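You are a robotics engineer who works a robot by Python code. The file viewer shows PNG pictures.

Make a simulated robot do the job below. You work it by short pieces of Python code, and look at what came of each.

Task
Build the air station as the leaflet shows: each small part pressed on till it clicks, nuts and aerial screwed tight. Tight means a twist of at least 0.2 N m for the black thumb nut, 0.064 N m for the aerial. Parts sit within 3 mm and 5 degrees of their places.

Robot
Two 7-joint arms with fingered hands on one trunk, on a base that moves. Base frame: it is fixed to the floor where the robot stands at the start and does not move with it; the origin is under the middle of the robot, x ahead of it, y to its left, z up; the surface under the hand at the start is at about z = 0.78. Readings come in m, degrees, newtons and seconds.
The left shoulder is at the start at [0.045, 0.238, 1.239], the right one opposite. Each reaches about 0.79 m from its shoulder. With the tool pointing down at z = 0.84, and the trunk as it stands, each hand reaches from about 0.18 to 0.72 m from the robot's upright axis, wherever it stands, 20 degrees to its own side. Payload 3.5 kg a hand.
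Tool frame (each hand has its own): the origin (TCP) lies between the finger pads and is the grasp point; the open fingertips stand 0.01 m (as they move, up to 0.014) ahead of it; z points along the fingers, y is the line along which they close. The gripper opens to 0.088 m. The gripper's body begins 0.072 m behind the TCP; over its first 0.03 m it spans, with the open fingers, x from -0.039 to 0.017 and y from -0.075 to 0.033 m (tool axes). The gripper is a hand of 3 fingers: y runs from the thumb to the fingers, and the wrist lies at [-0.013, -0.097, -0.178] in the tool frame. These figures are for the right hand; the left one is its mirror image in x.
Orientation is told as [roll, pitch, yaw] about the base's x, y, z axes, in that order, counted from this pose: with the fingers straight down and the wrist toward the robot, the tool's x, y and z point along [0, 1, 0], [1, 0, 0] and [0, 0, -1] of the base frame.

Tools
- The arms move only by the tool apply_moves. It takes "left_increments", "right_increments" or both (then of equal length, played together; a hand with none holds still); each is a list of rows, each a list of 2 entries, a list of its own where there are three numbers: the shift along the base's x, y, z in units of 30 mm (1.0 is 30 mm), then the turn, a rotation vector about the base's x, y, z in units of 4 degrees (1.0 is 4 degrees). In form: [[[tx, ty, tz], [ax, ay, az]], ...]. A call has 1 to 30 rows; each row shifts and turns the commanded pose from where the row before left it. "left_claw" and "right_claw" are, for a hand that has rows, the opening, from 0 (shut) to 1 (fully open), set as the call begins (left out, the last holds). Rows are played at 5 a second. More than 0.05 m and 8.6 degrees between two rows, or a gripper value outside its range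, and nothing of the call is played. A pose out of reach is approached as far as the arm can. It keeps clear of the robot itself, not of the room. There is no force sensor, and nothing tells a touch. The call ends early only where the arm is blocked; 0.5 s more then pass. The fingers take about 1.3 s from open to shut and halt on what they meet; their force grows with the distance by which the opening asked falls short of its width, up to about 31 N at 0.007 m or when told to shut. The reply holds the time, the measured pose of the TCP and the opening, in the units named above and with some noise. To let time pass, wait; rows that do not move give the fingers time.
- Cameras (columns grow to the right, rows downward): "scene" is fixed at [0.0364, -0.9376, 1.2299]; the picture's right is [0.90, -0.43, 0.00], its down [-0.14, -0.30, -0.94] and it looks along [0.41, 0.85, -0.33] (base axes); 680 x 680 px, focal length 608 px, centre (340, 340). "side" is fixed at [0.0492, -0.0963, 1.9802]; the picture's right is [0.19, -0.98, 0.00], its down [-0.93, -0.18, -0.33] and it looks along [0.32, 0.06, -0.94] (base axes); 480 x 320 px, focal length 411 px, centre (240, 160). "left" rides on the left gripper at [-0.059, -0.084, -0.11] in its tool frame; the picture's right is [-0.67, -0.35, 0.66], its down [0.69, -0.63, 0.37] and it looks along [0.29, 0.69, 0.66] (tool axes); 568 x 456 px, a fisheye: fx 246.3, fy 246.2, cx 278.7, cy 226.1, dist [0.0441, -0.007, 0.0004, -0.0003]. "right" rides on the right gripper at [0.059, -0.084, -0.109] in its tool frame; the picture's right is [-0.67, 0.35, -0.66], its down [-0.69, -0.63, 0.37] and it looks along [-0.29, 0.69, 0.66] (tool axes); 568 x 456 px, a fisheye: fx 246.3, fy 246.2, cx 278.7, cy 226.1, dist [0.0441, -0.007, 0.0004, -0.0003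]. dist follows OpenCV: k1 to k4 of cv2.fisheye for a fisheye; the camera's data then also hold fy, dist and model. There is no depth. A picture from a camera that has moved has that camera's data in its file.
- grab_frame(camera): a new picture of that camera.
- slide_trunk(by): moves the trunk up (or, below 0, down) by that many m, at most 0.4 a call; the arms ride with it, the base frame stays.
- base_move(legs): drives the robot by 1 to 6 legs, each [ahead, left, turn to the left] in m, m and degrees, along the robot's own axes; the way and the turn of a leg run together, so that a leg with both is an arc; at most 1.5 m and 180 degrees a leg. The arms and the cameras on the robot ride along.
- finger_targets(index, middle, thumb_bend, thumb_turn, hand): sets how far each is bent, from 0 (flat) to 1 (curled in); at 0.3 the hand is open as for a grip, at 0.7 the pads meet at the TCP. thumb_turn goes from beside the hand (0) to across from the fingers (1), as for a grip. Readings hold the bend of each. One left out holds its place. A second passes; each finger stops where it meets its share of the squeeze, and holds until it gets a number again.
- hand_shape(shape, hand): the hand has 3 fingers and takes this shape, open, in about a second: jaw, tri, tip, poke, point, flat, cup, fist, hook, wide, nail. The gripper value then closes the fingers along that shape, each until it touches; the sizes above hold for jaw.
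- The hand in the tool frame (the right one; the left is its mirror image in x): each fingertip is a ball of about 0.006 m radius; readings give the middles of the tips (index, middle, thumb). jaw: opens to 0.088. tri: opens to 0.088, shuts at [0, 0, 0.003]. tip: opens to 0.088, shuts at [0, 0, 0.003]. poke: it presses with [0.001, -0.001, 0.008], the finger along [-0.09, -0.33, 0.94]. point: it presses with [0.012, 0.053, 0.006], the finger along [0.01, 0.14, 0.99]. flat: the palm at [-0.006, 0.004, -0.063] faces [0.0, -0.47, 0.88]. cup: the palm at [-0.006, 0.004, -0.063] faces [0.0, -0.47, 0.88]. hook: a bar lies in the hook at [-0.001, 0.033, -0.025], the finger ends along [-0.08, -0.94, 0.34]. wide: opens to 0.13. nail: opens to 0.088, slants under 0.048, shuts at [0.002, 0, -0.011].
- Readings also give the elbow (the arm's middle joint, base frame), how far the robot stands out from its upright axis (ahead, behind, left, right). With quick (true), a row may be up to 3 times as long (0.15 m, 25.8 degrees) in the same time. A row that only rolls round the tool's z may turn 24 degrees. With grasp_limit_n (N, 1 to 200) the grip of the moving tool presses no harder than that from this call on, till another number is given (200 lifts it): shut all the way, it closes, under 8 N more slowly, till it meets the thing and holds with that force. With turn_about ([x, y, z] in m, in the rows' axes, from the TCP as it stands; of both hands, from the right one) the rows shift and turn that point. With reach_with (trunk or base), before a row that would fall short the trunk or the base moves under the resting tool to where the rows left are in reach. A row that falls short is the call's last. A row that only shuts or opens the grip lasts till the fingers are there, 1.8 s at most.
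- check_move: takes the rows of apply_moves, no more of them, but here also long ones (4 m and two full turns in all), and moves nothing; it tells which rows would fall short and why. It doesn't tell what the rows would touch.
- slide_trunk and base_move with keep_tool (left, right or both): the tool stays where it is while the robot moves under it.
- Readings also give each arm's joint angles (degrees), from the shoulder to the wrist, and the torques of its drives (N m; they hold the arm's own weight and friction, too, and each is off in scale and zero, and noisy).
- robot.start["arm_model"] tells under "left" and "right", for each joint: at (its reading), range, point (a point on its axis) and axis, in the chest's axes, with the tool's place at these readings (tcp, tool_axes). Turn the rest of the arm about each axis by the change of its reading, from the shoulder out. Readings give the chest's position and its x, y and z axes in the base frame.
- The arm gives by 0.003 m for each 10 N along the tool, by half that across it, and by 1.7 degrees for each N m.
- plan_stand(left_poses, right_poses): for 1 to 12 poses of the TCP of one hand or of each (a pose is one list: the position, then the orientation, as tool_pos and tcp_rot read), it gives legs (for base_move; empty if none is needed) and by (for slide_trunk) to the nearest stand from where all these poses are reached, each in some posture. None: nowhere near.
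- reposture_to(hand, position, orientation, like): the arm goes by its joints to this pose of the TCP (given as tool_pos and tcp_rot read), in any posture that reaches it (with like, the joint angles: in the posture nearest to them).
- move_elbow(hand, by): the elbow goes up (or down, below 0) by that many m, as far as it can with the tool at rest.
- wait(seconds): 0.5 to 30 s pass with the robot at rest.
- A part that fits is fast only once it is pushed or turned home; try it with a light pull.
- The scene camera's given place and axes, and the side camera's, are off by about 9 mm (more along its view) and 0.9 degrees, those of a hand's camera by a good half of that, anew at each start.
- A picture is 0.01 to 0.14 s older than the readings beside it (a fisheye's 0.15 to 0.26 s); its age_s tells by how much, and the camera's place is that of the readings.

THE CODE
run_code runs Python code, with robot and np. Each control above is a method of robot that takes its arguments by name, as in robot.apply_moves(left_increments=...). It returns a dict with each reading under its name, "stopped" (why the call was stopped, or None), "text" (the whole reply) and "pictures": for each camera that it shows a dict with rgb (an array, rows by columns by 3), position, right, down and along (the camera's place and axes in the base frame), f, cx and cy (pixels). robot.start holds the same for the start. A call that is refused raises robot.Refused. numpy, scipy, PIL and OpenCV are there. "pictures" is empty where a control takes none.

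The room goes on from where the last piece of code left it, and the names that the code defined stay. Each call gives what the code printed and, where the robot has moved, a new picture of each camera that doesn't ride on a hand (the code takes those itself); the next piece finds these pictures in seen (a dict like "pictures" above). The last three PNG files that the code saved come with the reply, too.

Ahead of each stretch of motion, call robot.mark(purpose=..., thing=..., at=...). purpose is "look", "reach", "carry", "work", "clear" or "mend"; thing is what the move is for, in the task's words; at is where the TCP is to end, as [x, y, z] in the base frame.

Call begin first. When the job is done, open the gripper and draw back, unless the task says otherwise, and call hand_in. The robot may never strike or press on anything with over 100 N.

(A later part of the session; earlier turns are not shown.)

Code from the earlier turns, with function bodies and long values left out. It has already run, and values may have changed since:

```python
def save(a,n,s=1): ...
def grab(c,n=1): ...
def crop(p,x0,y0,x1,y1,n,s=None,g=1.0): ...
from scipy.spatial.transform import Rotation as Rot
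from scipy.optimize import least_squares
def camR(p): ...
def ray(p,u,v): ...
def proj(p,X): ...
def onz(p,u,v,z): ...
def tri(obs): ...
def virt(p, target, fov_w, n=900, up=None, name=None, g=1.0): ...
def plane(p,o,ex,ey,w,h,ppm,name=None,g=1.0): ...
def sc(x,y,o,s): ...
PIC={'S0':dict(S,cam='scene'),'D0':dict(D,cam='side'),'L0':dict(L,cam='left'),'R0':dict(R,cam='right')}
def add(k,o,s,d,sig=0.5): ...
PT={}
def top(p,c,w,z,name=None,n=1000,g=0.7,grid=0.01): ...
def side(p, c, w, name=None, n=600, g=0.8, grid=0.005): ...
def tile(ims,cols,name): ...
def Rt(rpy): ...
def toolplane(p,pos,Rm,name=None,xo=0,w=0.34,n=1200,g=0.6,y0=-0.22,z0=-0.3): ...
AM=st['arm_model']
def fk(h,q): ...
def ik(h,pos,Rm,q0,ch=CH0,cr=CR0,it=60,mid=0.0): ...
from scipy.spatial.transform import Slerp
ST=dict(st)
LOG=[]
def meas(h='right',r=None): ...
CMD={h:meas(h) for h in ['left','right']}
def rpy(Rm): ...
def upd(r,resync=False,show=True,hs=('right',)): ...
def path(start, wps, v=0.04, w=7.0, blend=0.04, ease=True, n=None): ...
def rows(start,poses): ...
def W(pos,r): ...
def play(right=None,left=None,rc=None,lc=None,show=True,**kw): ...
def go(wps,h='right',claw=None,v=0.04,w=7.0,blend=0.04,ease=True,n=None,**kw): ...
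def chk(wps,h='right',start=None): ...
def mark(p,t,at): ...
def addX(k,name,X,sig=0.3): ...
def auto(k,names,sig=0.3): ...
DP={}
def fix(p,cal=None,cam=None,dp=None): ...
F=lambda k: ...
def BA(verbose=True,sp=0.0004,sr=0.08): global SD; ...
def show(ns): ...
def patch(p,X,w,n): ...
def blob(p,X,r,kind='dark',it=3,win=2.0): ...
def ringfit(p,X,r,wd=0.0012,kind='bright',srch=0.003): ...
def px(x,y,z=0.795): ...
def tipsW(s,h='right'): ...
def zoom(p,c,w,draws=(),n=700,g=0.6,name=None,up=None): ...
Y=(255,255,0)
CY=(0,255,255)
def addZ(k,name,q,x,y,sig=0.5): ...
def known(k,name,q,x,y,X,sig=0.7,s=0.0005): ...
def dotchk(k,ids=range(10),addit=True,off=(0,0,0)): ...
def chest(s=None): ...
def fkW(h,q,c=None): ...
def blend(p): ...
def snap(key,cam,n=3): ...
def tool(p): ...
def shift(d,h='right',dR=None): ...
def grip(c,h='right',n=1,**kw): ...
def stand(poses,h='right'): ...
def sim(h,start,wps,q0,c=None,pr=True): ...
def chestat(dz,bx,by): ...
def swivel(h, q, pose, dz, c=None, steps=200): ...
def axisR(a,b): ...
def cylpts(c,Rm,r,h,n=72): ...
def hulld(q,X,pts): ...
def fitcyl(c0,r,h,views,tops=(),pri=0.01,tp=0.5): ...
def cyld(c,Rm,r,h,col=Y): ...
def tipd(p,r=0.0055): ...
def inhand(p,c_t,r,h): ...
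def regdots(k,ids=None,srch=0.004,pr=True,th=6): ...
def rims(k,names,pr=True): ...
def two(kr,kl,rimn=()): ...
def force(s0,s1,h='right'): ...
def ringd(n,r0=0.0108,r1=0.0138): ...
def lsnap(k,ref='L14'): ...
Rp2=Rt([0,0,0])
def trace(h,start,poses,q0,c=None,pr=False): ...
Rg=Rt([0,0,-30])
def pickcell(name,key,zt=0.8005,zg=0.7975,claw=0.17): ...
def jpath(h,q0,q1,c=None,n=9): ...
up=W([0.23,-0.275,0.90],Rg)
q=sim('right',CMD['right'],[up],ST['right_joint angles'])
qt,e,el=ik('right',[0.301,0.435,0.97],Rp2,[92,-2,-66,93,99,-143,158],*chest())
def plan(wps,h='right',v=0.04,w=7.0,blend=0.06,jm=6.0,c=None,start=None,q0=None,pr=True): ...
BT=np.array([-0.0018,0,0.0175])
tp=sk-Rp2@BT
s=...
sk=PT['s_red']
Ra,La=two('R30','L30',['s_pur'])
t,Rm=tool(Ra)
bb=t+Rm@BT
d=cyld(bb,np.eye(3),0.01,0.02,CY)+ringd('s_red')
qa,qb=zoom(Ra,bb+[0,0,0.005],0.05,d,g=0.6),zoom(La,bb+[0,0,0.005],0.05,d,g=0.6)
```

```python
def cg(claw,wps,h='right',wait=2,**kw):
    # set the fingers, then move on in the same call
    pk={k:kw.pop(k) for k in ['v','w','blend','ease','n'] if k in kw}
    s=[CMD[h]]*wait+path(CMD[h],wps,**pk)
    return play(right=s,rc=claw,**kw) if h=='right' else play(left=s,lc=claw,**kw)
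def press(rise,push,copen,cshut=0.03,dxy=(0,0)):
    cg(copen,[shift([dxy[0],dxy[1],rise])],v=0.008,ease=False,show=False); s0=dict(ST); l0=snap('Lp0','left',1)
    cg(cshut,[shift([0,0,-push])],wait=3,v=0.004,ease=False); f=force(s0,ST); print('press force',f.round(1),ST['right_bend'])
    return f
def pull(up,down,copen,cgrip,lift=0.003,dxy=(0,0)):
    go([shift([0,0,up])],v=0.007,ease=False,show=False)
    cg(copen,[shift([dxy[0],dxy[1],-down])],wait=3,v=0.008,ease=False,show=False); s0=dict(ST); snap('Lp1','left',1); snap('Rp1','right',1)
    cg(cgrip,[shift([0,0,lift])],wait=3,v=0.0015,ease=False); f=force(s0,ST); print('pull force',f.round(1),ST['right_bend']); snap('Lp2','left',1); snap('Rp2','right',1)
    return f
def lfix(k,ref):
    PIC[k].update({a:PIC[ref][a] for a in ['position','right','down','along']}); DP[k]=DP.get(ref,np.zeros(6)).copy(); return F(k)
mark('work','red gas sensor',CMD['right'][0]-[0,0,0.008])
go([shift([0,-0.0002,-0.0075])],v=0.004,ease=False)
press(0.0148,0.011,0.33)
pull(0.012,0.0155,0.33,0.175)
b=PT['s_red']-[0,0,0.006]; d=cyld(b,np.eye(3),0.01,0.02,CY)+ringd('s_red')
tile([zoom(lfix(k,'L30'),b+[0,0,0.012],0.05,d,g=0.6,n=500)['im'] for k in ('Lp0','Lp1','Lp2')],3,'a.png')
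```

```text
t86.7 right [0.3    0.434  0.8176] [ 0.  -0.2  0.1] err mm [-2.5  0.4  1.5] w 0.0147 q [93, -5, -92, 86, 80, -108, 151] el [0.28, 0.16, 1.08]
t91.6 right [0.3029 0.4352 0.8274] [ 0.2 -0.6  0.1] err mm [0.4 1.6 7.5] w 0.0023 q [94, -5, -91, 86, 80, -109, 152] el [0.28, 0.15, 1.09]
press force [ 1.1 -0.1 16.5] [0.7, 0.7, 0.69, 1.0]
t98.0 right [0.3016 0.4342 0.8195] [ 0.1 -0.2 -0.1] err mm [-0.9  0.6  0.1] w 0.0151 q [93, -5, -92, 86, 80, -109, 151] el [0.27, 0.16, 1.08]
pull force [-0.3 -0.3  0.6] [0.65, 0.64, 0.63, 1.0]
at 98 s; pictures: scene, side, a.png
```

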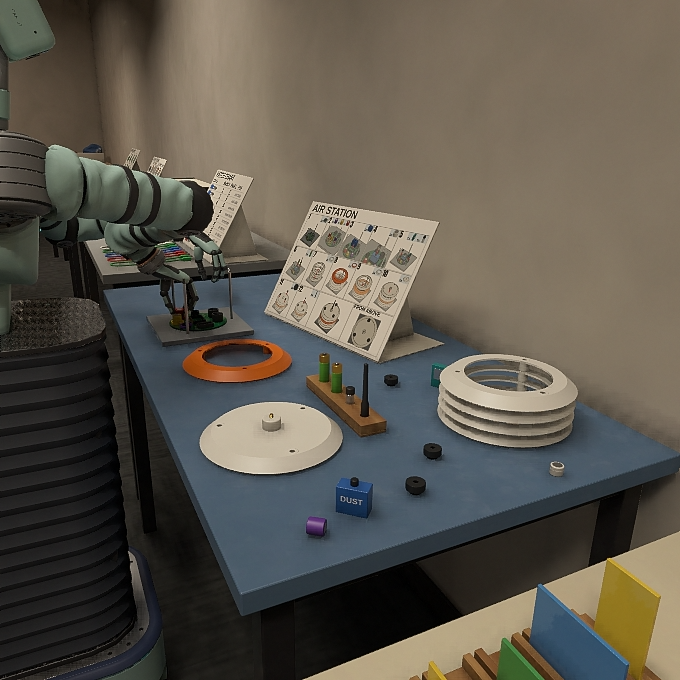

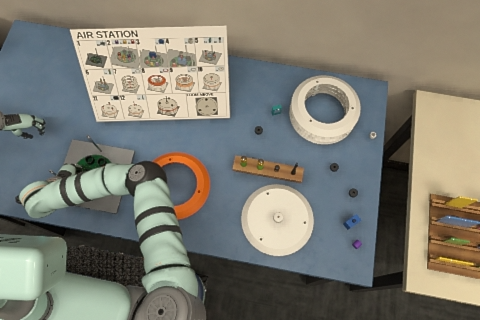

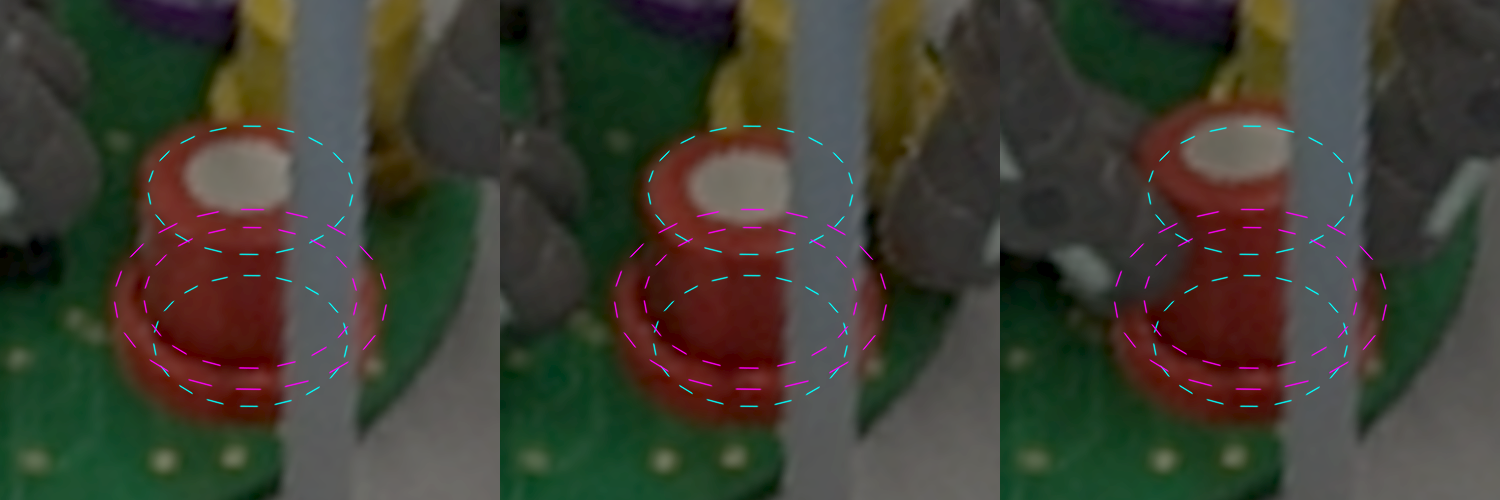

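```python
go([shift([0,0,0.004])],v=0.004,ease=False)
Ra=snap('R31','right'); La=lsnap('L31','L30')
d2=cyld(b+[0,0,0.008],np.eye(3),0.01,0.02,CY)+ringd('s_red')
tile([zoom(Ra,b+[0,0,0.012],0.05,d2,g=0.6,n=600)['im'],zoom(La,b+[0,0,0.012],0.05,d2,g=0.6,n=600)['im'],zoom(F('Rp1'),b+[0,0,0.012],0.05,d,g=0.6,n=600)['im'],zoom(F('Rp2'),b+[0,0,0.012],0.05,d,g=0.6,n=600)['im']],2,'a.png')
for l in LOG[-8:]: print(l['time'],l['right_tool_pos'],l['right_bend'])
```

```text
t98.6 right [0.301  0.4346 0.8238] [ 0.1 -0.2 -0.1] err mm [-1.5  1.   0.4] w 0.0157 q [94, -5, -91, 86, 80, -109, 152] el [0.27, 0.15, 1.09]
85.8 [0.3005, 0.4347, 0.8226] [0.64, 0.63, 0.64, 1.0]
86.7 [0.3, 0.434, 0.8176] [0.63, 0.63, 0.63, 1.0]
88.7 [0.3016, 0.4344, 0.832] [0.57, 0.56, 0.56, 1.0]
91.6 [0.3029, 0.4352, 0.8274] [0.7, 0.7, 0.69, 1.0]
93.1 [0.3022, 0.434, 0.8317] [0.68, 0.69, 0.67, 1.0]
95.2 [0.303, 0.4351, 0.8165] [0.56, 0.57, 0.57, 1.0]
98.0 [0.3016, 0.4342, 0.8195] [0.65, 0.64, 0.63, 1.0]
98.6 [0.301, 0.4346, 0.8238] [0.66, 0.63, 0.63, 1.0]
at 99 s; pictures: scene, side, a.png
```

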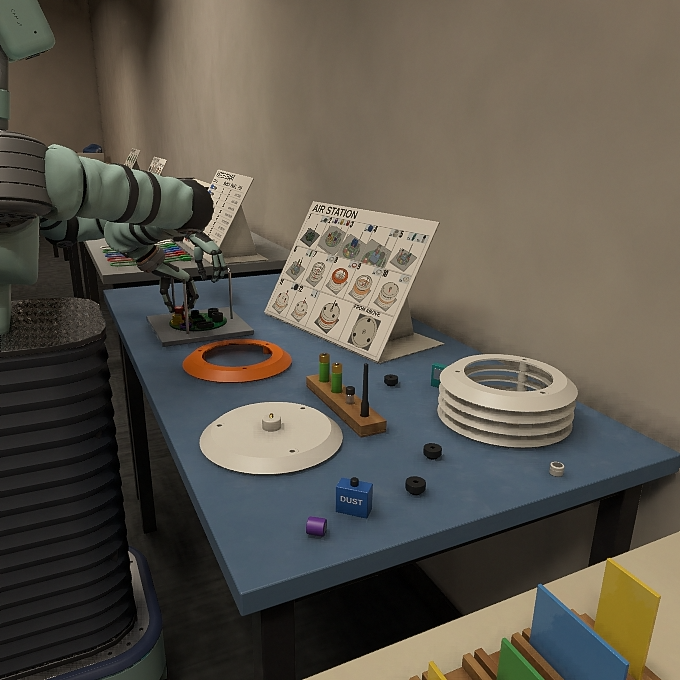

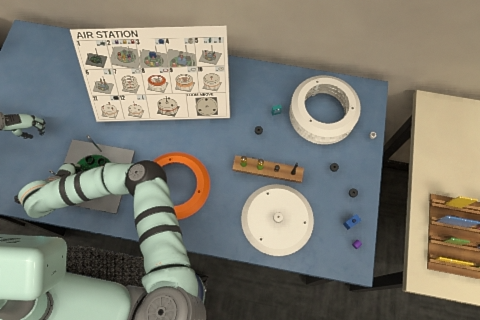

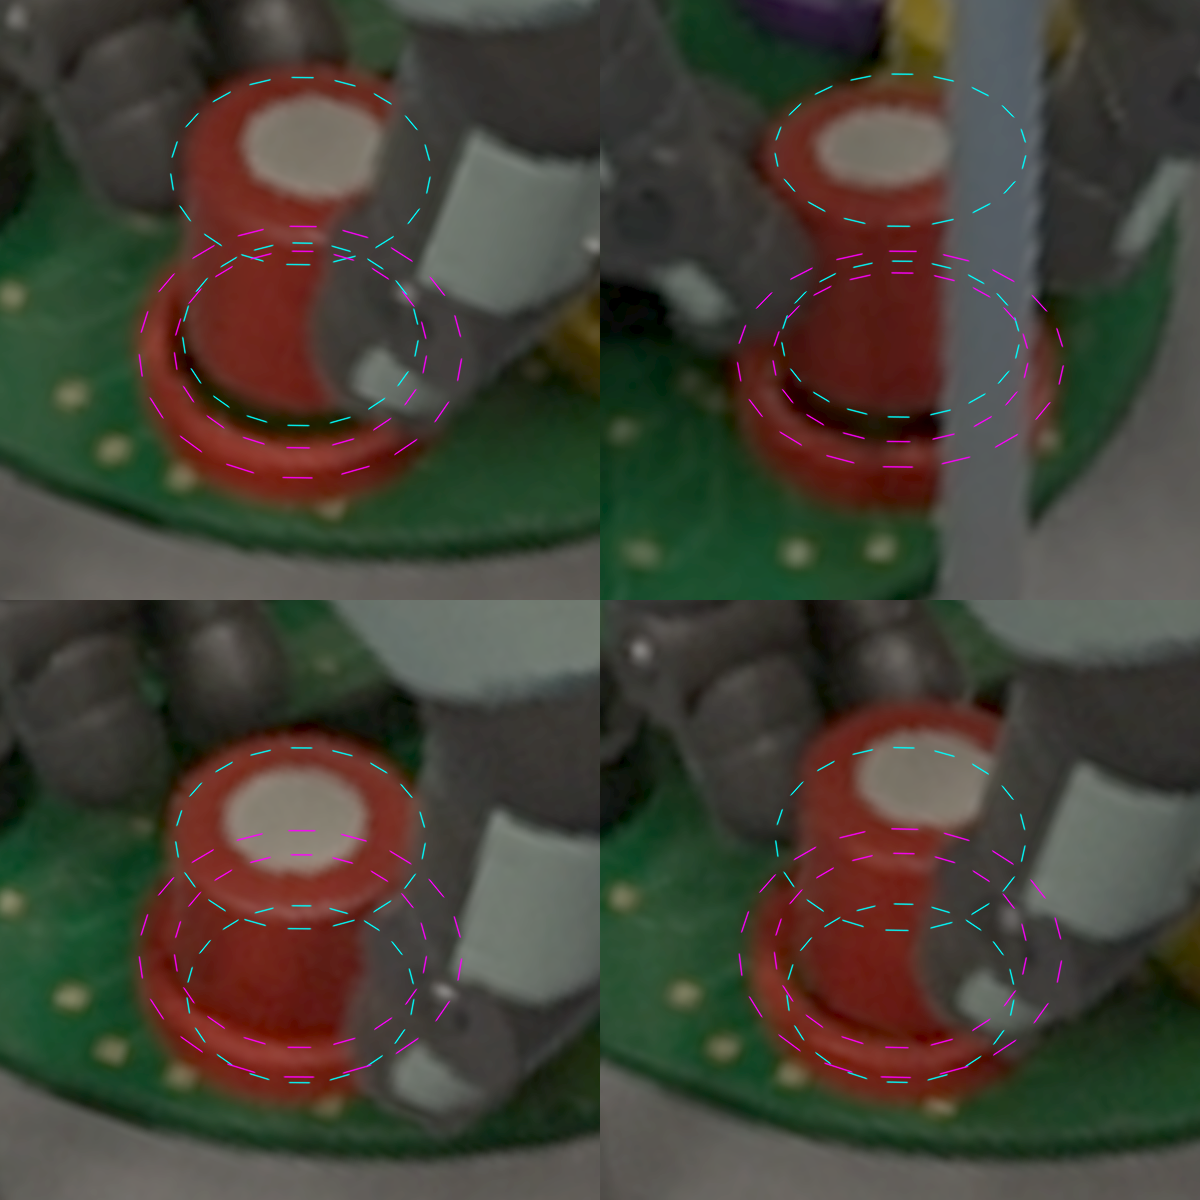

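```python
def press(rise,push,copen,cshut=0.03,dxy=(0,0)):
    cg(copen,[shift([dxy[0],dxy[1],rise])],wait=1,v=0.008,ease=False,show=False); s0=dict(ST); l0=snap('Lp0','left',2); snap('Rp0','right',1)
    cg(cshut,[shift([0,0,-push])],wait=1,v=0.004,ease=False); f=force(s0,ST); print('press force',f.round(1),ST['right_bend'])
    return f
def pull(up,down,copen,cgrip,lift=0.002,dxy=(0,0)):
    go([shift([0,0,up])],v=0.007,ease=False,show=False)
    cg(copen,[shift([dxy[0],dxy[1],-down])],wait=1,v=0.008,ease=False,show=False); s0=dict(ST); snap('Lp1','left',2); snap('Rp1','right',1)
    grip(cgrip,show=False); snap('Lp2','left',2); print('grip force',force(s0,ST).round(1))
    go([shift([0,0,lift])],v=0.001,ease=False); f=force(s0,ST); print('pull force',f.round(1),ST['right_bend']); snap('Lp3','left',2); snap('Rp3','right',1)
    return f
go([shift([0.0002,0,-0.0072])],v=0.004,ease=False)
press(0.0142,0.013,0.33,dxy=(-0.0005,0))
pull(0.014,0.0152,0.33,0.18)
tile([zoom(lfix(k,'L30'),b+[0,0,0.012],0.04,d,g=0.6,n=400)['im'] for k in ('Lp0','Lp1','Lp2','Lp3')],4,'a.png')
```

```text
t99.5 right [0.3012 0.4335 0.8173] [ 0.1 -0.2  0. ] err mm [-1.5 -0.1  1.1] w 0.0146 q [93, -5, -92, 86, 79, -108, 151] el [0.27, 0.15, 1.08]
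t103.7 right [0.3006 0.4346 0.827 ] [ 0.1 -0.3  0. ] err mm [-1.6  1.   9.6] w 0.0037 q [94, -5, -91, 86, 80, -109, 151] el [0.27, 0.16, 1.09]
press force [-1.1 -5.3 23.3] [0.68, 0.7, 0.69, 1.0]
grip force [-0.1  1.1 -1.2]
t108.2 right [0.3007 0.4346 0.8172] [ 0.1 -0.2  0. ] err mm [-1.5  1.  -1. ] w 0.0149 q [93, -5, -92, 86, 80, -109, 151] el [0.27, 0.15, 1.08]
pull force [-0.7  2.2 -1.9] [0.64, 0.64, 0.63, 1.0]
at 108 s; pictures: scene, side, a.png
```

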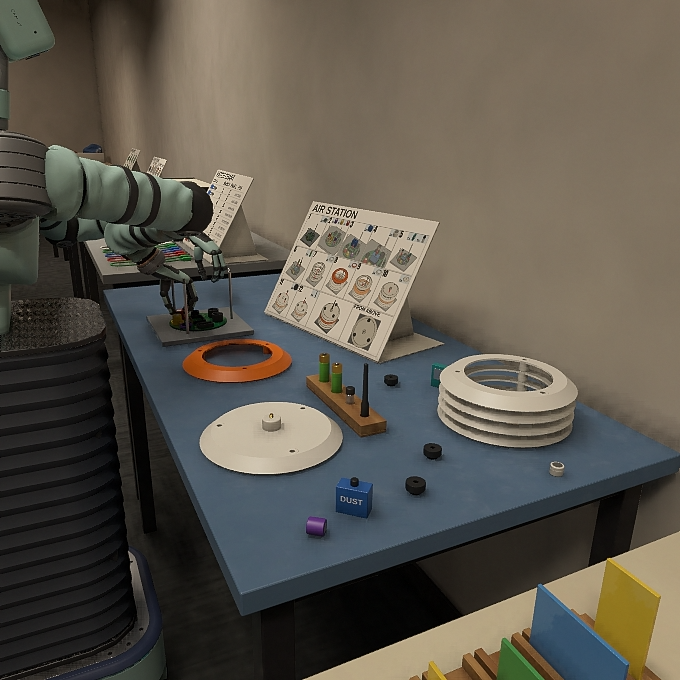

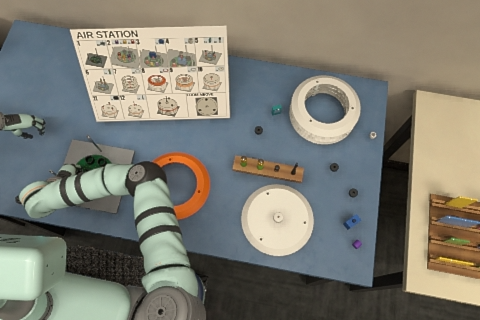

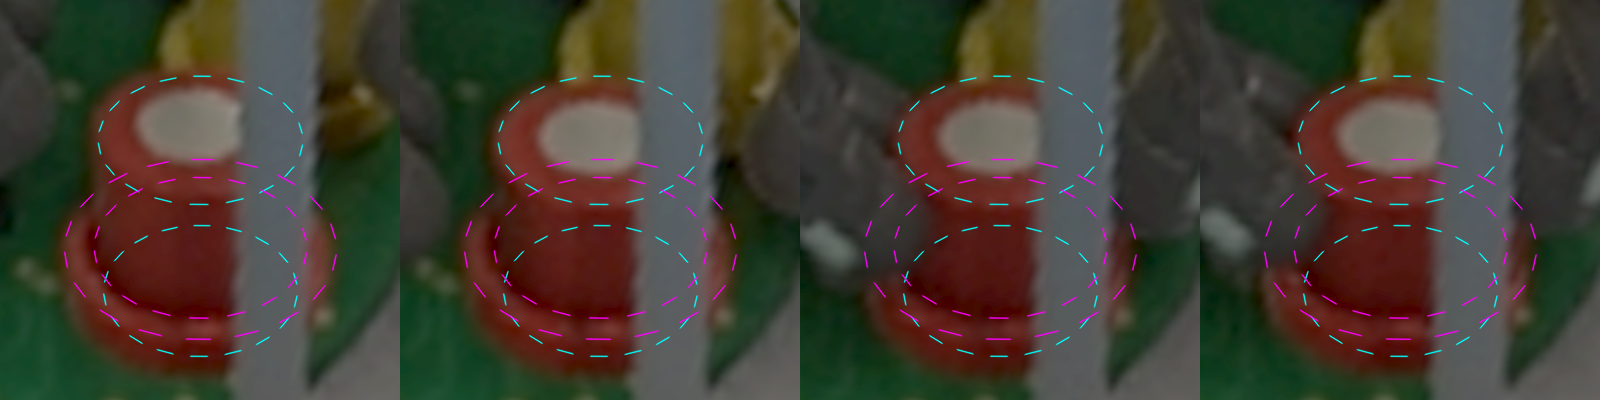

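```python
ZT=0.7805
def boxd(c,yaw,L,Wd,H,col=Y,Rm=None):
    Rz=Rot.from_euler('z',yaw,degrees=True).as_matrix() if Rm is None else Rm
    P_=lambda a,b,h: np.array(c)+Rz@np.array([a*L/2,b*Wd/2,h*H])
    sq=[(1,1),(1,-1),(-1,-1),(-1,1),(1,1)]
    return [('line',[P_(a,b,h) for a,b in sq],col) for h in (0,1)]+[('line',[P_(a,b,0),P_(a,b,1)],col) for a,b in sq[:4]]
def lying(x,y,az):
    a=np.array([np.cos(np.radians(az)),np.sin(np.radians(az)),0]); Rm=np.stack([np.cross([0,0,1.],a),[0,0,1.],a],1)
    return np.array([x,y,ZT+0.01])-0.01*a,Rm
Sx=snap('Sx','scene'); R10=F('R10')
qa=zoom(R10,[0.281,-0.396,0.79],0.05,n=600); qb=zoom(Sx,[0.281,-0.396,0.79],0.05,n=600)
d=cyld(*lying(0.281,-0.396,-35),0.01,0.02)
d3=boxd([0.338,-0.375,ZT],-50,0.04,0.022,0.036)
tile([zoom(R10,[0.281,-0.396,0.79],0.05,d,n=600)['im'],zoom(Sx,[0.281,-0.396,0.79],0.05,d,n=600)['im'],zoom(R10,[0.338,-0.375,0.80],0.075,d3,n=600)['im'],zoom(Sx,[0.338,-0.375,0.80],0.075,d3,n=600)['im']],2,'a.png')
```

```text
at 108 s; pictures: a.png
```

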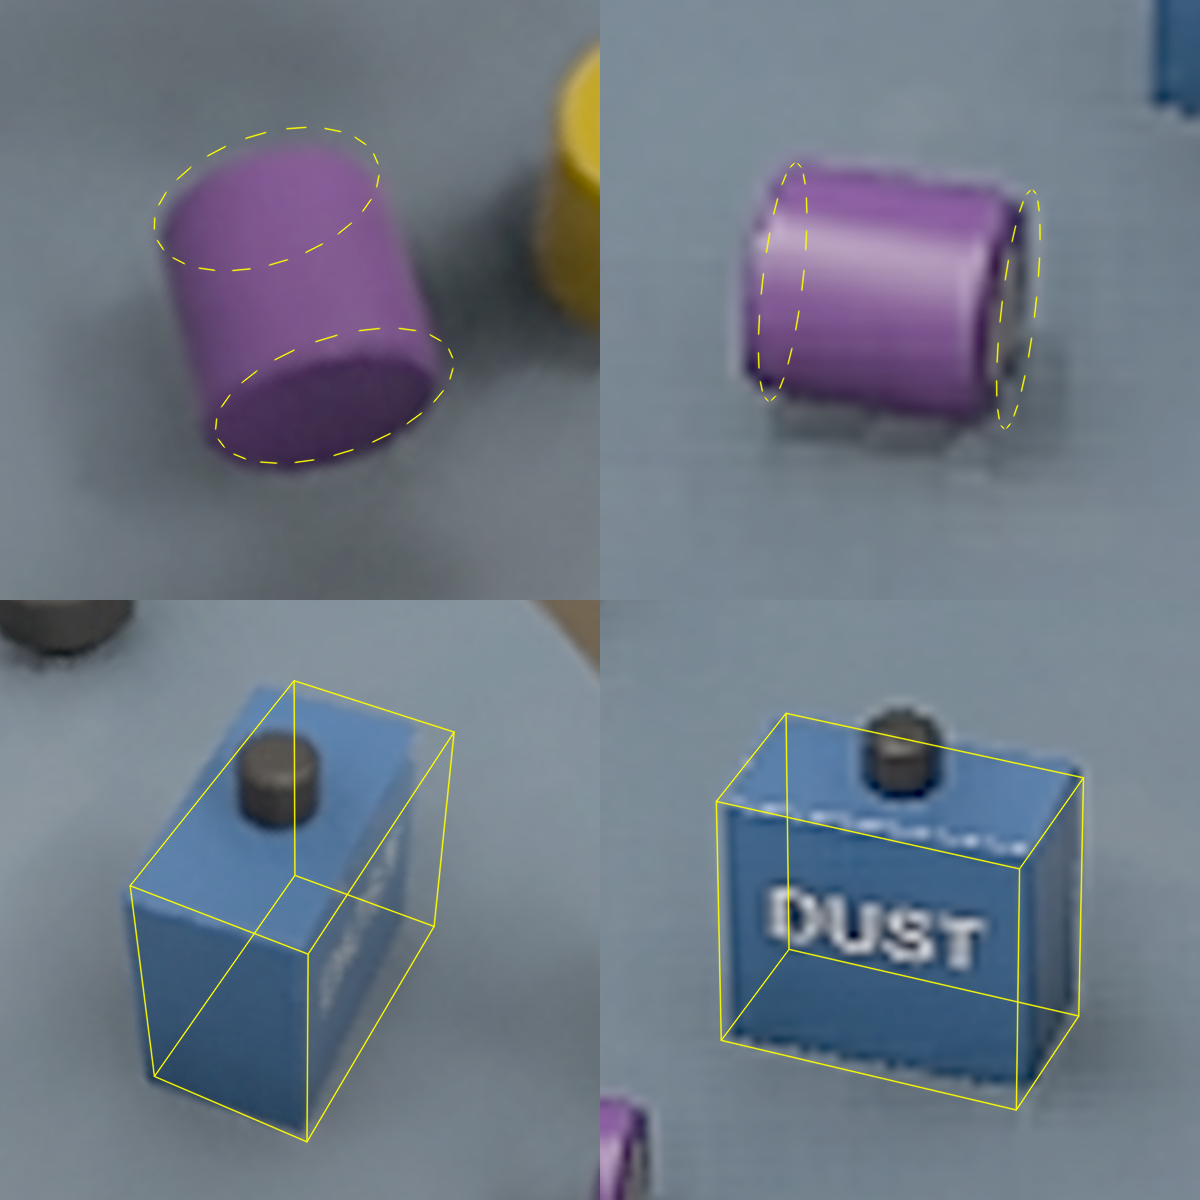

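```python
pa=[(163,240),(185,195),(230,160),(300,142),(350,158),(380,200),(410,280),(438,370),(425,420),(370,458),(290,470),(230,460),(205,430),(180,330)]
pb=[(190,160),(300,175),(410,195),(425,240),(415,330),(390,410),(365,422),(260,408),(155,390),(143,340),(150,250),(170,185)]
s=least_squares(lambda x:np.concatenate([hulld(qa,cylpts(*lying(*x),0.0098,0.0196),pa),hulld(qb,cylpts(*lying(*x),0.0098,0.0196),pb)]),[0.281,-0.396,-35],x_scale=[.001,.001,3]); PUR=s.x; print(PUR,s.fun.round(0))
def boxc(x,sg):
    Rz=Rot.from_euler('z',x[2],degrees=True).as_matrix(); return np.array([x[0],x[1],ZT])+(np.array(sg)*[x[3]/2,x[4]/2,x[5]])@Rz.T
SG=[(a,b,h) for a in(1,-1) for b in(1,-1) for h in(0,1)]
def fitbox(x0,views,fixs=0.003):
    x0=np.array(x0,float); obs=[]
    for q,pts in views:
        U=proj(q,boxc(x0,SG))
        for p_ in pts: obs.append((q,SG[np.linalg.norm(U-p_,axis=1).argmin()],np.array(p_)))
    s=least_squares(lambda x:np.concatenate([(proj(q,boxc(x,sg))-p_)/4 for q,sg,p_ in obs]+[(x[3:]-x0[3:])/fixs]),x0,x_scale=[.001,.001,3,.001,.001,.001]); print(s.x,(s.fun*4).round(0)); return s.x
qc,qd=zoom(R10,[0.338,-0.375,0.80],0.075,n=600),zoom(Sx,[0.338,-0.375,0.80],0.075,n=600)
DUST=fitbox([0.338,-0.375,-50,0.04,0.022,0.036],[(qc,[(125,297),(303,345),(418,132),(258,87),(150,477),(303,535)]),(qd,[(125,205),(432,255),(480,165),(185,120),(132,432),(428,490)])])
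az=PUR[2]; a=np.array([np.cos(np.radians(az)),np.sin(np.radians(az)),0]); pv=np.cross([0,0,1.],a); C=np.array([PUR[0],PUR[1],ZT+0.01])
print('dust corners along a, along p',[(round((X-C)@a,4),round((X-C)@pv,4)) for X in boxc(DUST,[(1,-1,0),(-1,-1,0)])])
def leanpose(yaw,lean): # lean>0: hand body leans toward the cell's top direction a
    return Rot.from_rotvec(pv*np.radians(lean)).as_matrix()@Rt([0,0,yaw])
rng=np.random.default_rng(0); lo,hi=np.array(AM['right']['range']).T
for yaw in (az-90,az+90):
  for lean in (0,20,30,40):
    sols=[]
    for i in range(14):
        q,e,el=ik('right',C+[0,0,0.003],leanpose(yaw,lean),np.array([0,60,20,70,60,-80,100 if yaw<0 else -50])+rng.normal(0,25,7),*chest())
        if e<5e-4: sols.append((min((q-lo).min(),(hi-q).min()),q.round().astype(int).tolist(),el.round(2).tolist()))
    print(round(yaw),lean,sorted(sols,reverse=True)[:2])
```

```text
[  0.2803  -0.3949 -37.8647] [-3. -5.  1.  3. -5. -7. -3. -4. -1.  3. -4. -5.  1.  1. -3. -2. -6. -1. -2. -4.  1.  3.  1. -2. -0. -3.]
[  0.3396  -0.3731 -45.0129   0.0388   0.0213   0.0349] [-1. -2. -1.  4.  0. -4.  2.  1. -2.  2. -1. -4.  3.  0. -1.  1. -2.  1. -3. -3.  1.  5. -0. -1. -2. -1. -1.]
dust corners along a, along p [(np.float64(0.0513), np.float64(0.0407)), (np.float64(0.0128), np.float64(0.0455))]
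-128 0 [(np.float64(35.21696946956422), [31, 25, 49, 78, 9, -129, 118], [0.13, -0.12, 0.9]), (np.float64(25.288817387986285), [23, 33, 36, 78, 32, -139, 136], [0.1, -0.15, 0.9])]
-128 20 [(np.float64(24.652539156746826), [40, 34, 47, 53, 11, -139, 120], [0.17, -0.15, 0.95]), (np.float64(18.219924470700164), [37, 38, 38, 53, 28, -146, 129], [0.16, -0.16, 0.95])]
-128 30 [(np.float64(29.534101395269577), [50, 40, 52, 32, -2, -134, 115], [0.2, -0.16, 1.0]), (np.float64(29.48826737622171), [50, 64, -54, 31, 108, -131, 140], [0.18, -0.22, 1.05])]
-128 40 []
52 0 [(np.float64(38.26203892728218), [20, 57, 36, 40, 113, -123, -59], [0.07, -0.24, 0.99]), (np.float64(38.15596524248333), [19, 59, 33, 40, 116, -121, -60], [0.07, -0.24, 1.0])]
52 20 []
52 30 []
52 40 []
at 108 s; pictures: none, as the robot has not moved
```

```python
Rl=leanpose(az-90,22); CT=np.array([-0.002,-0.0003,0.003]); tl=C+0.0007*a+[0,0,0.0007]-Rl@CT; print(tl,rpy(Rl))
p0=CMD['right'][0]
wp1=[W([p0[0],p0[1],0.965],Rp2),W([0.40,0.22,0.965],[0,0,-25]),W([0.42,-0.15,0.95],leanpose(-85,0)),W(tl+[0.01,0.02,0.11],Rl)]
wp2=[W(tl+[0,0,0.03],Rl),W(tl,Rl)]
q=sim('right',CMD['right'],wp1+wp2,ST['right_joint angles']); chk(wp1+wp2)
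for dyaw in (0,25,45):
    Rz=Rot.from_euler('z',dyaw,degrees=True).as_matrix(); Re=Rz@leanpose(az-90,-56); te=np.array([0.26,-0.36,ZT+0.0135])-Re@CT
    wp3=[W(tl+[0,0,0.04],Rl),W(te+[0,0,0.04],Re),W(te,Re),W(te+[0,0,0.05],Re),W([0.26,-0.36,0.84],[0,0,-45]),W([0.26,-0.36,0.798],[0,0,-45])]
    print(dyaw); sim('right',wp2[-1],wp3,q); chk(wp1+wp2+wp3)
```

```text
[ 0.283  -0.3974  0.7932] [ -22.        0.     -127.8647]
[0.302 0.434 0.965] [0. 0. 0.] q [109, 3, -78, 94, 101, -120, 154] el [0.29 0.15 1.18] min elz 1.09 err 0.000
[0.4   0.22  0.965] [  0.   0. -25.] q [103, 37, -84, 113, 105, -121, 164] el [ 0.31 -0.03  1.2 ] min elz 1.18 err 0.000
[ 0.42 -0.15  0.95] [  0.   0. -85.] q [107, 80, -110, 107, 109, -109, 169] el [ 0.19 -0.21  1.24] min elz 1.20 err 0.000
[ 0.293 -0.377  0.903] [ -22.    0. -128.] q [91, 85, -119, 64, 136, -115, 149] el [ 0.16 -0.24  1.2 ] min elz 1.20 err 0.000
[ 0.283 -0.397  0.823] [ -22.    0. -128.] q [77, 78, -117, 53, 134, -102, 139] el [ 0.18 -0.23  1.15] min elz 1.15 err 0.000
[ 0.283 -0.397  0.793] [ -22.    0. -128.] q [73, 74, -117, 48, 134, -98, 137] el [ 0.18 -0.23  1.12] min elz 1.12 err 0.000
every row is in reach
right fingertips at the last pose, as now bent (base frame): [[0.276, -0.409, 0.789], [0.265, -0.4, 0.794], [0.29, -0.385, 0.79]]
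0
[ 0.283 -0.397  0.833] [ -22.    0. -128.] q [79, 79, -118, 54, 134, -103, 140] el [ 0.17 -0.24  1.15] min elz 1.14 err 0.000
[ 0.259 -0.359  0.837] [  56.    0. -128.] q [129, 147, -147, 118, 46, -71, 172] el [-0.12 -0.24  1.13] min elz 1.11 err 0.116
[ 0.259 -0.359  0.797] [  56.    0. -128.] q [129, 147, -147, 119, 51, -73, 172] el [-0.13 -0.24  1.14] min elz 1.14 err 0.129
[ 0.259 -0.359  0.847] [  56.    0. -128.] q [130, 147, -147, 118, 46, -73, 172] el [-0.12 -0.24  1.12] min elz 1.12 err 0.119
[ 0.26 -0.36  0.84] [  0.   0. -45.] q [90, 118, -130, 109, 43, -33, 106] el [-0.01 -0.27  1.23] min elz 1.13 err 0.094
[ 0.26  -0.36   0.798] [  0.   0. -45.] q [89, 109, -138, 105, 24, -30, 128] el [ 0.03 -0.27  1.22] min elz 1.22 err 0.000
right hand would fall short: row 8, 9, 10, 11 (row 8: joint 3, 7 at its end (1 is at the shoulder); short by 0.03 m and 50.0 degrees; another posture of the arm reaches the last pose; with reach_with the robot looks for a place from which the rows are in reach)
right fingertips at the last pose, as now bent (base frame): [[0.271, -0.365, 0.795], [0.261, -0.375, 0.795], [0.249, -0.348, 0.795]]
25
[ 0.283 -0.397  0.833] [ -22.    0. -128.] q [79, 79, -118, 54, 134, -103, 140] el [ 0.17 -0.24  1.15] min elz 1.14 err 0.000
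[ 0.259 -0.36   0.837] [  56.    0. -103.] q [-32, 52, 15, 116, 7, -66, 172] el [-0.15 -0.22  1.  ] min elz 1.00 err 0.001
[ 0.259 -0.36   0.797] [  56.    0. -103.] q [-28, 48, 11, 110, -1, -61, 172] el [-0.14 -0.21  0.97] min elz 0.97 err 0.000
[ 0.259 -0.36   0.847] [  56.    0. -103.] q [-32, 52, 17, 118, 9, -67, 170] el [-0.15 -0.22  1.  ] min elz 0.98 err 0.000
[ 0.26 -0.36  0.84] [  0.   0. -45.] q [-66, 99, 32, 105, 52, -38, 100] el [-0.03 -0.28  1.21] min elz 1.01 err 0.000
[ 0.26  -0.36   0.798] [  0.   0. -45.] q [-62, 115, 12, 101, 25, -28, 136] el [ 0.04 -0.27  1.22] min elz 1.21 err 0.000
right hand would fall short: row 8 (row 8: joint 7 at its end (1 is at the shoulder); short by 0.025 m and 44.0 degrees; another posture of the arm reaches the last pose; with reach_with the robot looks for a place from which the rows are in reach)
right fingertips at the last pose, as now bent (base frame): [[0.271, -0.365, 0.795], [0.261, -0.375, 0.795], [0.249, -0.348, 0.795]]
45
[ 0.283 -0.397  0.833] [ -22.    0. -128.] q [79, 79, -118, 54, 134, -103, 140] el [ 0.17 -0.24  1.15] min elz 1.14 err 0.000
[ 0.259 -0.36   0.837] [ 56.   0. -83.] q [111, 141, -147, 115, 6, -27, 172] el [-0.12 -0.25  1.18] min elz 1.17 err 0.059
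[ 0.259 -0.36   0.797] [ 56.   0. -83.] q [107, 133, -147, 112, 12, -26, 172] el [-0.09 -0.26  1.2 ] min elz 1.19 err 0.088
[ 0.259 -0.36   0.847] [ 56.   0. -83.] q [112, 142, -147, 115, 5, -27, 172] el [-0.13 -0.24  1.18] min elz 1.18 err 0.076
[ 0.26 -0.36  0.84] [  0.   0. -45.] q [75, 117, -116, 110, 41, -32, 109] el [-0.01 -0.27  1.23] min elz 1.18 err 0.047
[ 0.26  -0.36   0.798] [  0.   0. -45.] q [73, 110, -122, 106, 26, -30, 127] el [ 0.03 -0.27  1.22] min elz 1.22 err 0.000
right hand would fall short: row 8, 9, 10, 11 (row 8: joint 3, 7 at its end (1 is at the shoulder); short by 0.017 m and 33.0 degrees; another posture of the arm reaches the last pose; with reach_with the robot looks for a place from which the rows are in reach)
right fingertips at the last pose, as now bent (base frame): [[0.271, -0.365, 0.795], [0.261, -0.375, 0.795], [0.249, -0.348, 0.795]]
at 108 s; pictures: scene, side
```

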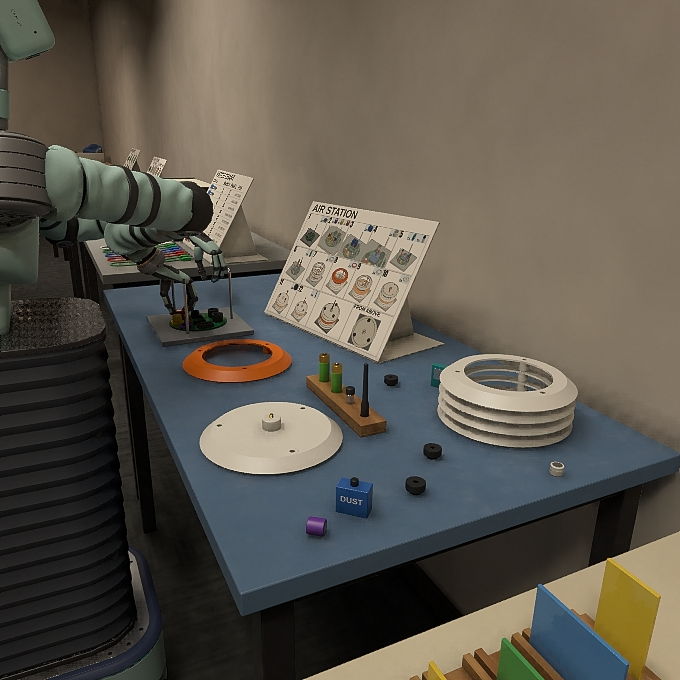

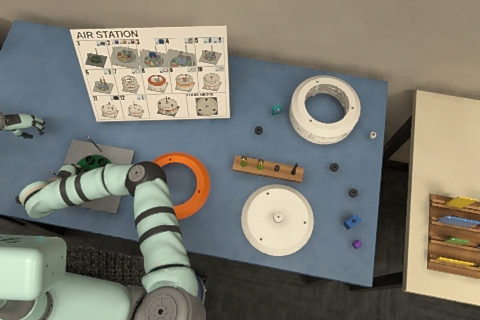

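```python
qg0,e,el=ik('right',tl,Rl,[50,60,-40,45,100,-130,140],*chest()); print(qg0.round(),el)
for ez in (1.03,0.99,0.96):
    qg=swivel('right',qg0,W(tl,Rl),ez-el[2]); print('ez',ez,qg.round())
    for dyaw in (60,85,110):
        Rz=Rot.from_euler('z',dyaw,degrees=True).as_matrix(); Re=Rz@leanpose(az-90,-56); ce=np.array([0.262,-0.35,ZT+0.0135]); te=ce-Re@CT
        wp3=[W(tl+[0,0,0.04],Rl),W(te+[0,0,0.04],Re),W(te,Re),W(te+[0,0,0.03],Re),W([ce[0],ce[1],0.83],[0,0,-30]),W([ce[0],ce[1],0.798],[0,0,-30])]
        print('  ',dyaw,end=' '); plan(wp3,start=W(tl,Rl),q0=qg,blend=0.01)
```

```text
[  40.   69.  -40.   48.  103. -131.  150.] [ 0.1368 -0.2407  1.05  ]
ez 1.03 [  37.   65.  -27.   47.   96. -137.  152.]
   60 rows 45 q2 max 99 q range [-57, 51, -27, 47, 42, -145, 83] [37, 99, 29, 109, 105, -7, 158] end [-43, 98, 5, 101, 42, -24, 88] ikerr 0.0001 elbow z min 1.01 end el [-0.03 -0.28  1.18]
   85 rows 45 q2 max 80 q range [-27, 38, -27, 47, 65, -145, 13] [37, 80, 43, 105, 120, -51, 158] end [-22, 55, 27, 103, 65, -64, 41] ikerr 0.0001 elbow z min 0.92 end el [-0.1  -0.24  0.99]
   110 rows 49 q2 max 79 q range [-19, 44, -27, 47, 64, -145, 5] [37, 79, 44, 105, 136, -75, 158] end [-15, 44, 34, 103, 64, -76, 34] ikerr 0.0001 elbow z min 0.94 end el [-0.09 -0.2   0.94]
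ez 0.99 [  34.   54.    2.   47.   74. -149.  150.]
   60 rows 48 q2 max 65 q range [-31, 34, 2, 47, 55, -164, 47] [34, 65, 40, 110, 92, -28, 163] end [-27, 63, 22, 103, 64, -55, 47] ikerr 0.0001 elbow z min 0.93 end el [-0.1  -0.25  1.03]
   85 rows 46 q2 max 59 q range [-13, 30, 2, 47, 63, -164, 19] [34, 59, 56, 106, 110, -74, 162] end [-11, 38, 38, 104, 63, -82, 31] ikerr 0.0001 elbow z min 0.89 end el [-0.08 -0.18  0.92]
   110 rows 50 q2 max 59 q range [-5, 29, 2, 47, 61, -164, 11] [34, 59, 58, 106, 126, -92, 162] end [-3, 29, 46, 104, 61, -92, 24] ikerr 0.0001 elbow z min 0.88 end el [-0.05 -0.15  0.88]
ez 0.96 [  38.   41.   34.   47.   32. -146.  131.]
   60 rows 41 q2 max 43 q range [-14, 17, 34, 47, 32, -154, 33] [40, 43, 54, 110, 78, -55, 132] end [-13, 41, 36, 103, 64, -79, 33] ikerr 0.0001 elbow z min 0.86 end el [-0.09 -0.19  0.93]
   85 rows 37 q2 max 41 q range [0, 24, 34, 47, 32, -154, 21] [40, 41, 70, 106, 103, -94, 132] end [0, 26, 50, 104, 60, -95, 21] ikerr 0.0001 elbow z min 0.87 end el [-0.03 -0.14  0.87]
   110 rows 42 q2 max 41 q range [9, 19, 34, 47, 32, -154, 13] [40, 41, 73, 107, 117, -103, 132] end [10, 19, 59, 104, 56, -103, 13] ikerr 0.0001 elbow z min 0.86 end el [ 0.02 -0.1   0.86]
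at 108 s; pictures: none, as the robot has not moved
```

```python
mark('clear','red gas sensor',[p0[0],p0[1],0.955])
cg(0.33,[W([p0[0],p0[1],0.955],Rp2)],wait=1,v=0.04)
upd(robot.move_elbow(hand='right',by=-0.10))
mark('mend','purple gas sensor',tl)
wp1=[W([0.40,0.24,0.96],[0,0,-10]),W([0.43,-0.14,0.96],leanpose(-75,0)),W([0.33,-0.34,0.95],leanpose(-115,12)),W(tl+[0,0,0.10],Rl)]
s=plan(wp1); rr=chk(wp1+wp2)
if 'every row' in rr['text'] and plan.err<0.002:
    play(right=s); Ra=snap('R32','right'); save(Ra['rgb'],'a.png',2)
```

```text
t110.9 right [0.3003 0.4357 0.9558] [ 0.1 -0.2  0. ] err mm [-1.9  2.1  0.8] w 0.0277 q [112, 2, -82, 94, 101, -115, 153] el [0.28, 0.15, 1.19]
t111.8 right [0.3002 0.4359 0.9553] [0. 0. 0.] err mm [-2.   2.3  0.3] w 0.0277 q [91, -4, -66, 93, 98, -145, 158] el [0.28, 0.15, 1.09]
rows 29 q2 max 93 q range [53, -4, -66, 61, 98, -147, 153] [91, 93, -54, 122, 126, -133, 171] end [53, 85, -60, 61, 125, -137, 158] ikerr 0.0001 elbow z min 1.07 end el [ 0.12 -0.26  1.14]
every row is in reach
right fingertips at the last pose, as now bent (base frame): [[0.272, -0.415, 0.789], [0.261, -0.406, 0.794], [0.293, -0.379, 0.791]]
t118.8 right [ 0.2807 -0.397   0.8954] [ -21.9   -0.1 -127.7] err mm [-2.3  0.4  2.2] w 0.0277 q [69, 89, -86, 64, 129, -126, 154] el [0.13, -0.26, 1.17]
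at 119 s; pictures: scene, side, a.png
```

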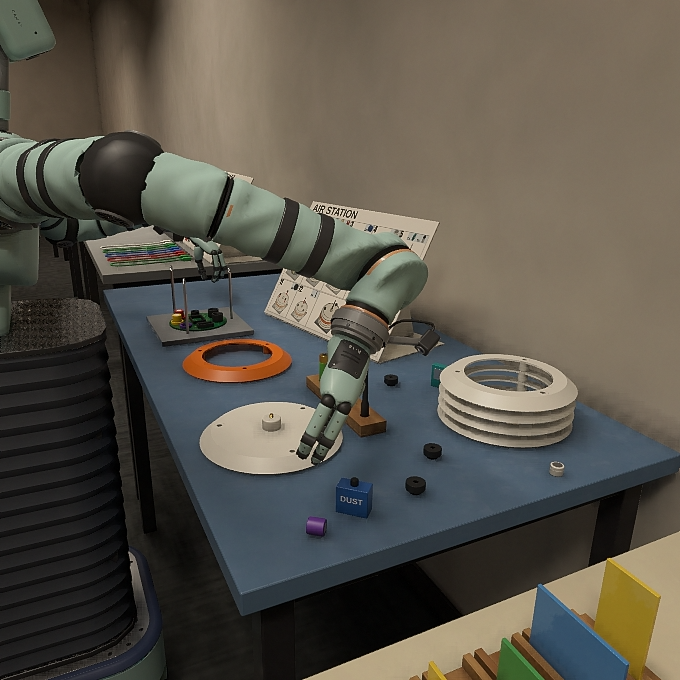

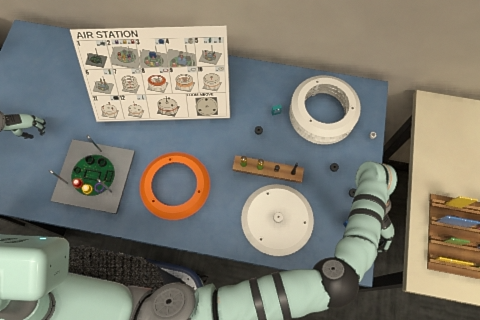

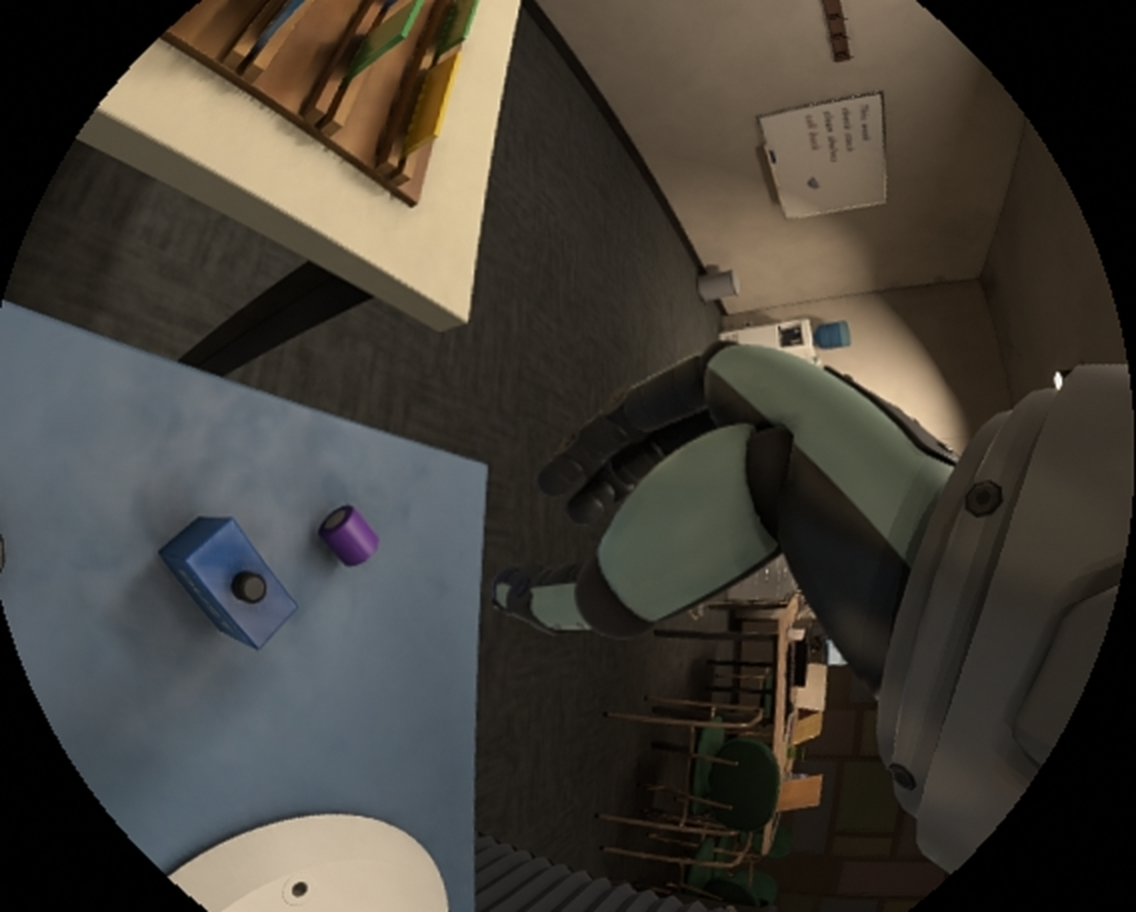

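```python
upd(robot.move_elbow(hand='right',by=-0.12))
go([W(tl+[0.001,0,0.025],Rl)],v=0.02)
Ra=snap('R33','right'); Sx=snap('Sx','scene')
d=cyld(*lying(*PUR),0.0098,0.0196)
qa=zoom(Ra,C+[0,0,0.008],0.08,d+tipd(Ra)); qb=zoom(Sx,C+[0,0,0.015],0.1,d+tipd(Ra))
tile([qa['im'],qb['im']],2,'a.png'); print(tool(Ra)[0]-tl)
zoom(F('R32'),[DUST[0],DUST[1],0.8],0.07,boxd([DUST[0],DUST[1],ZT],*DUST[2:]),name='b.png',n=600);
```

```text
t120.1 right [ 0.2815 -0.395   0.8941] [ -21.9    0.  -127.7] err mm [-1.5  2.4  0.9] w 0.0277 q [41, 82, -39, 63, 127, -152, 169] el [0.11, -0.27, 1.11]
t121.6 right [ 0.2838 -0.3958  0.8201] [ -22.1    0.  -127.7] err mm [-0.2  1.6  1.9] w 0.0277 q [42, 75, -47, 55, 112, -133, 156] el [0.13, -0.26, 1.08]
[-0.0009  0.0012  0.0264]
at 122 s; pictures: scene, side, a.png, b.png
```

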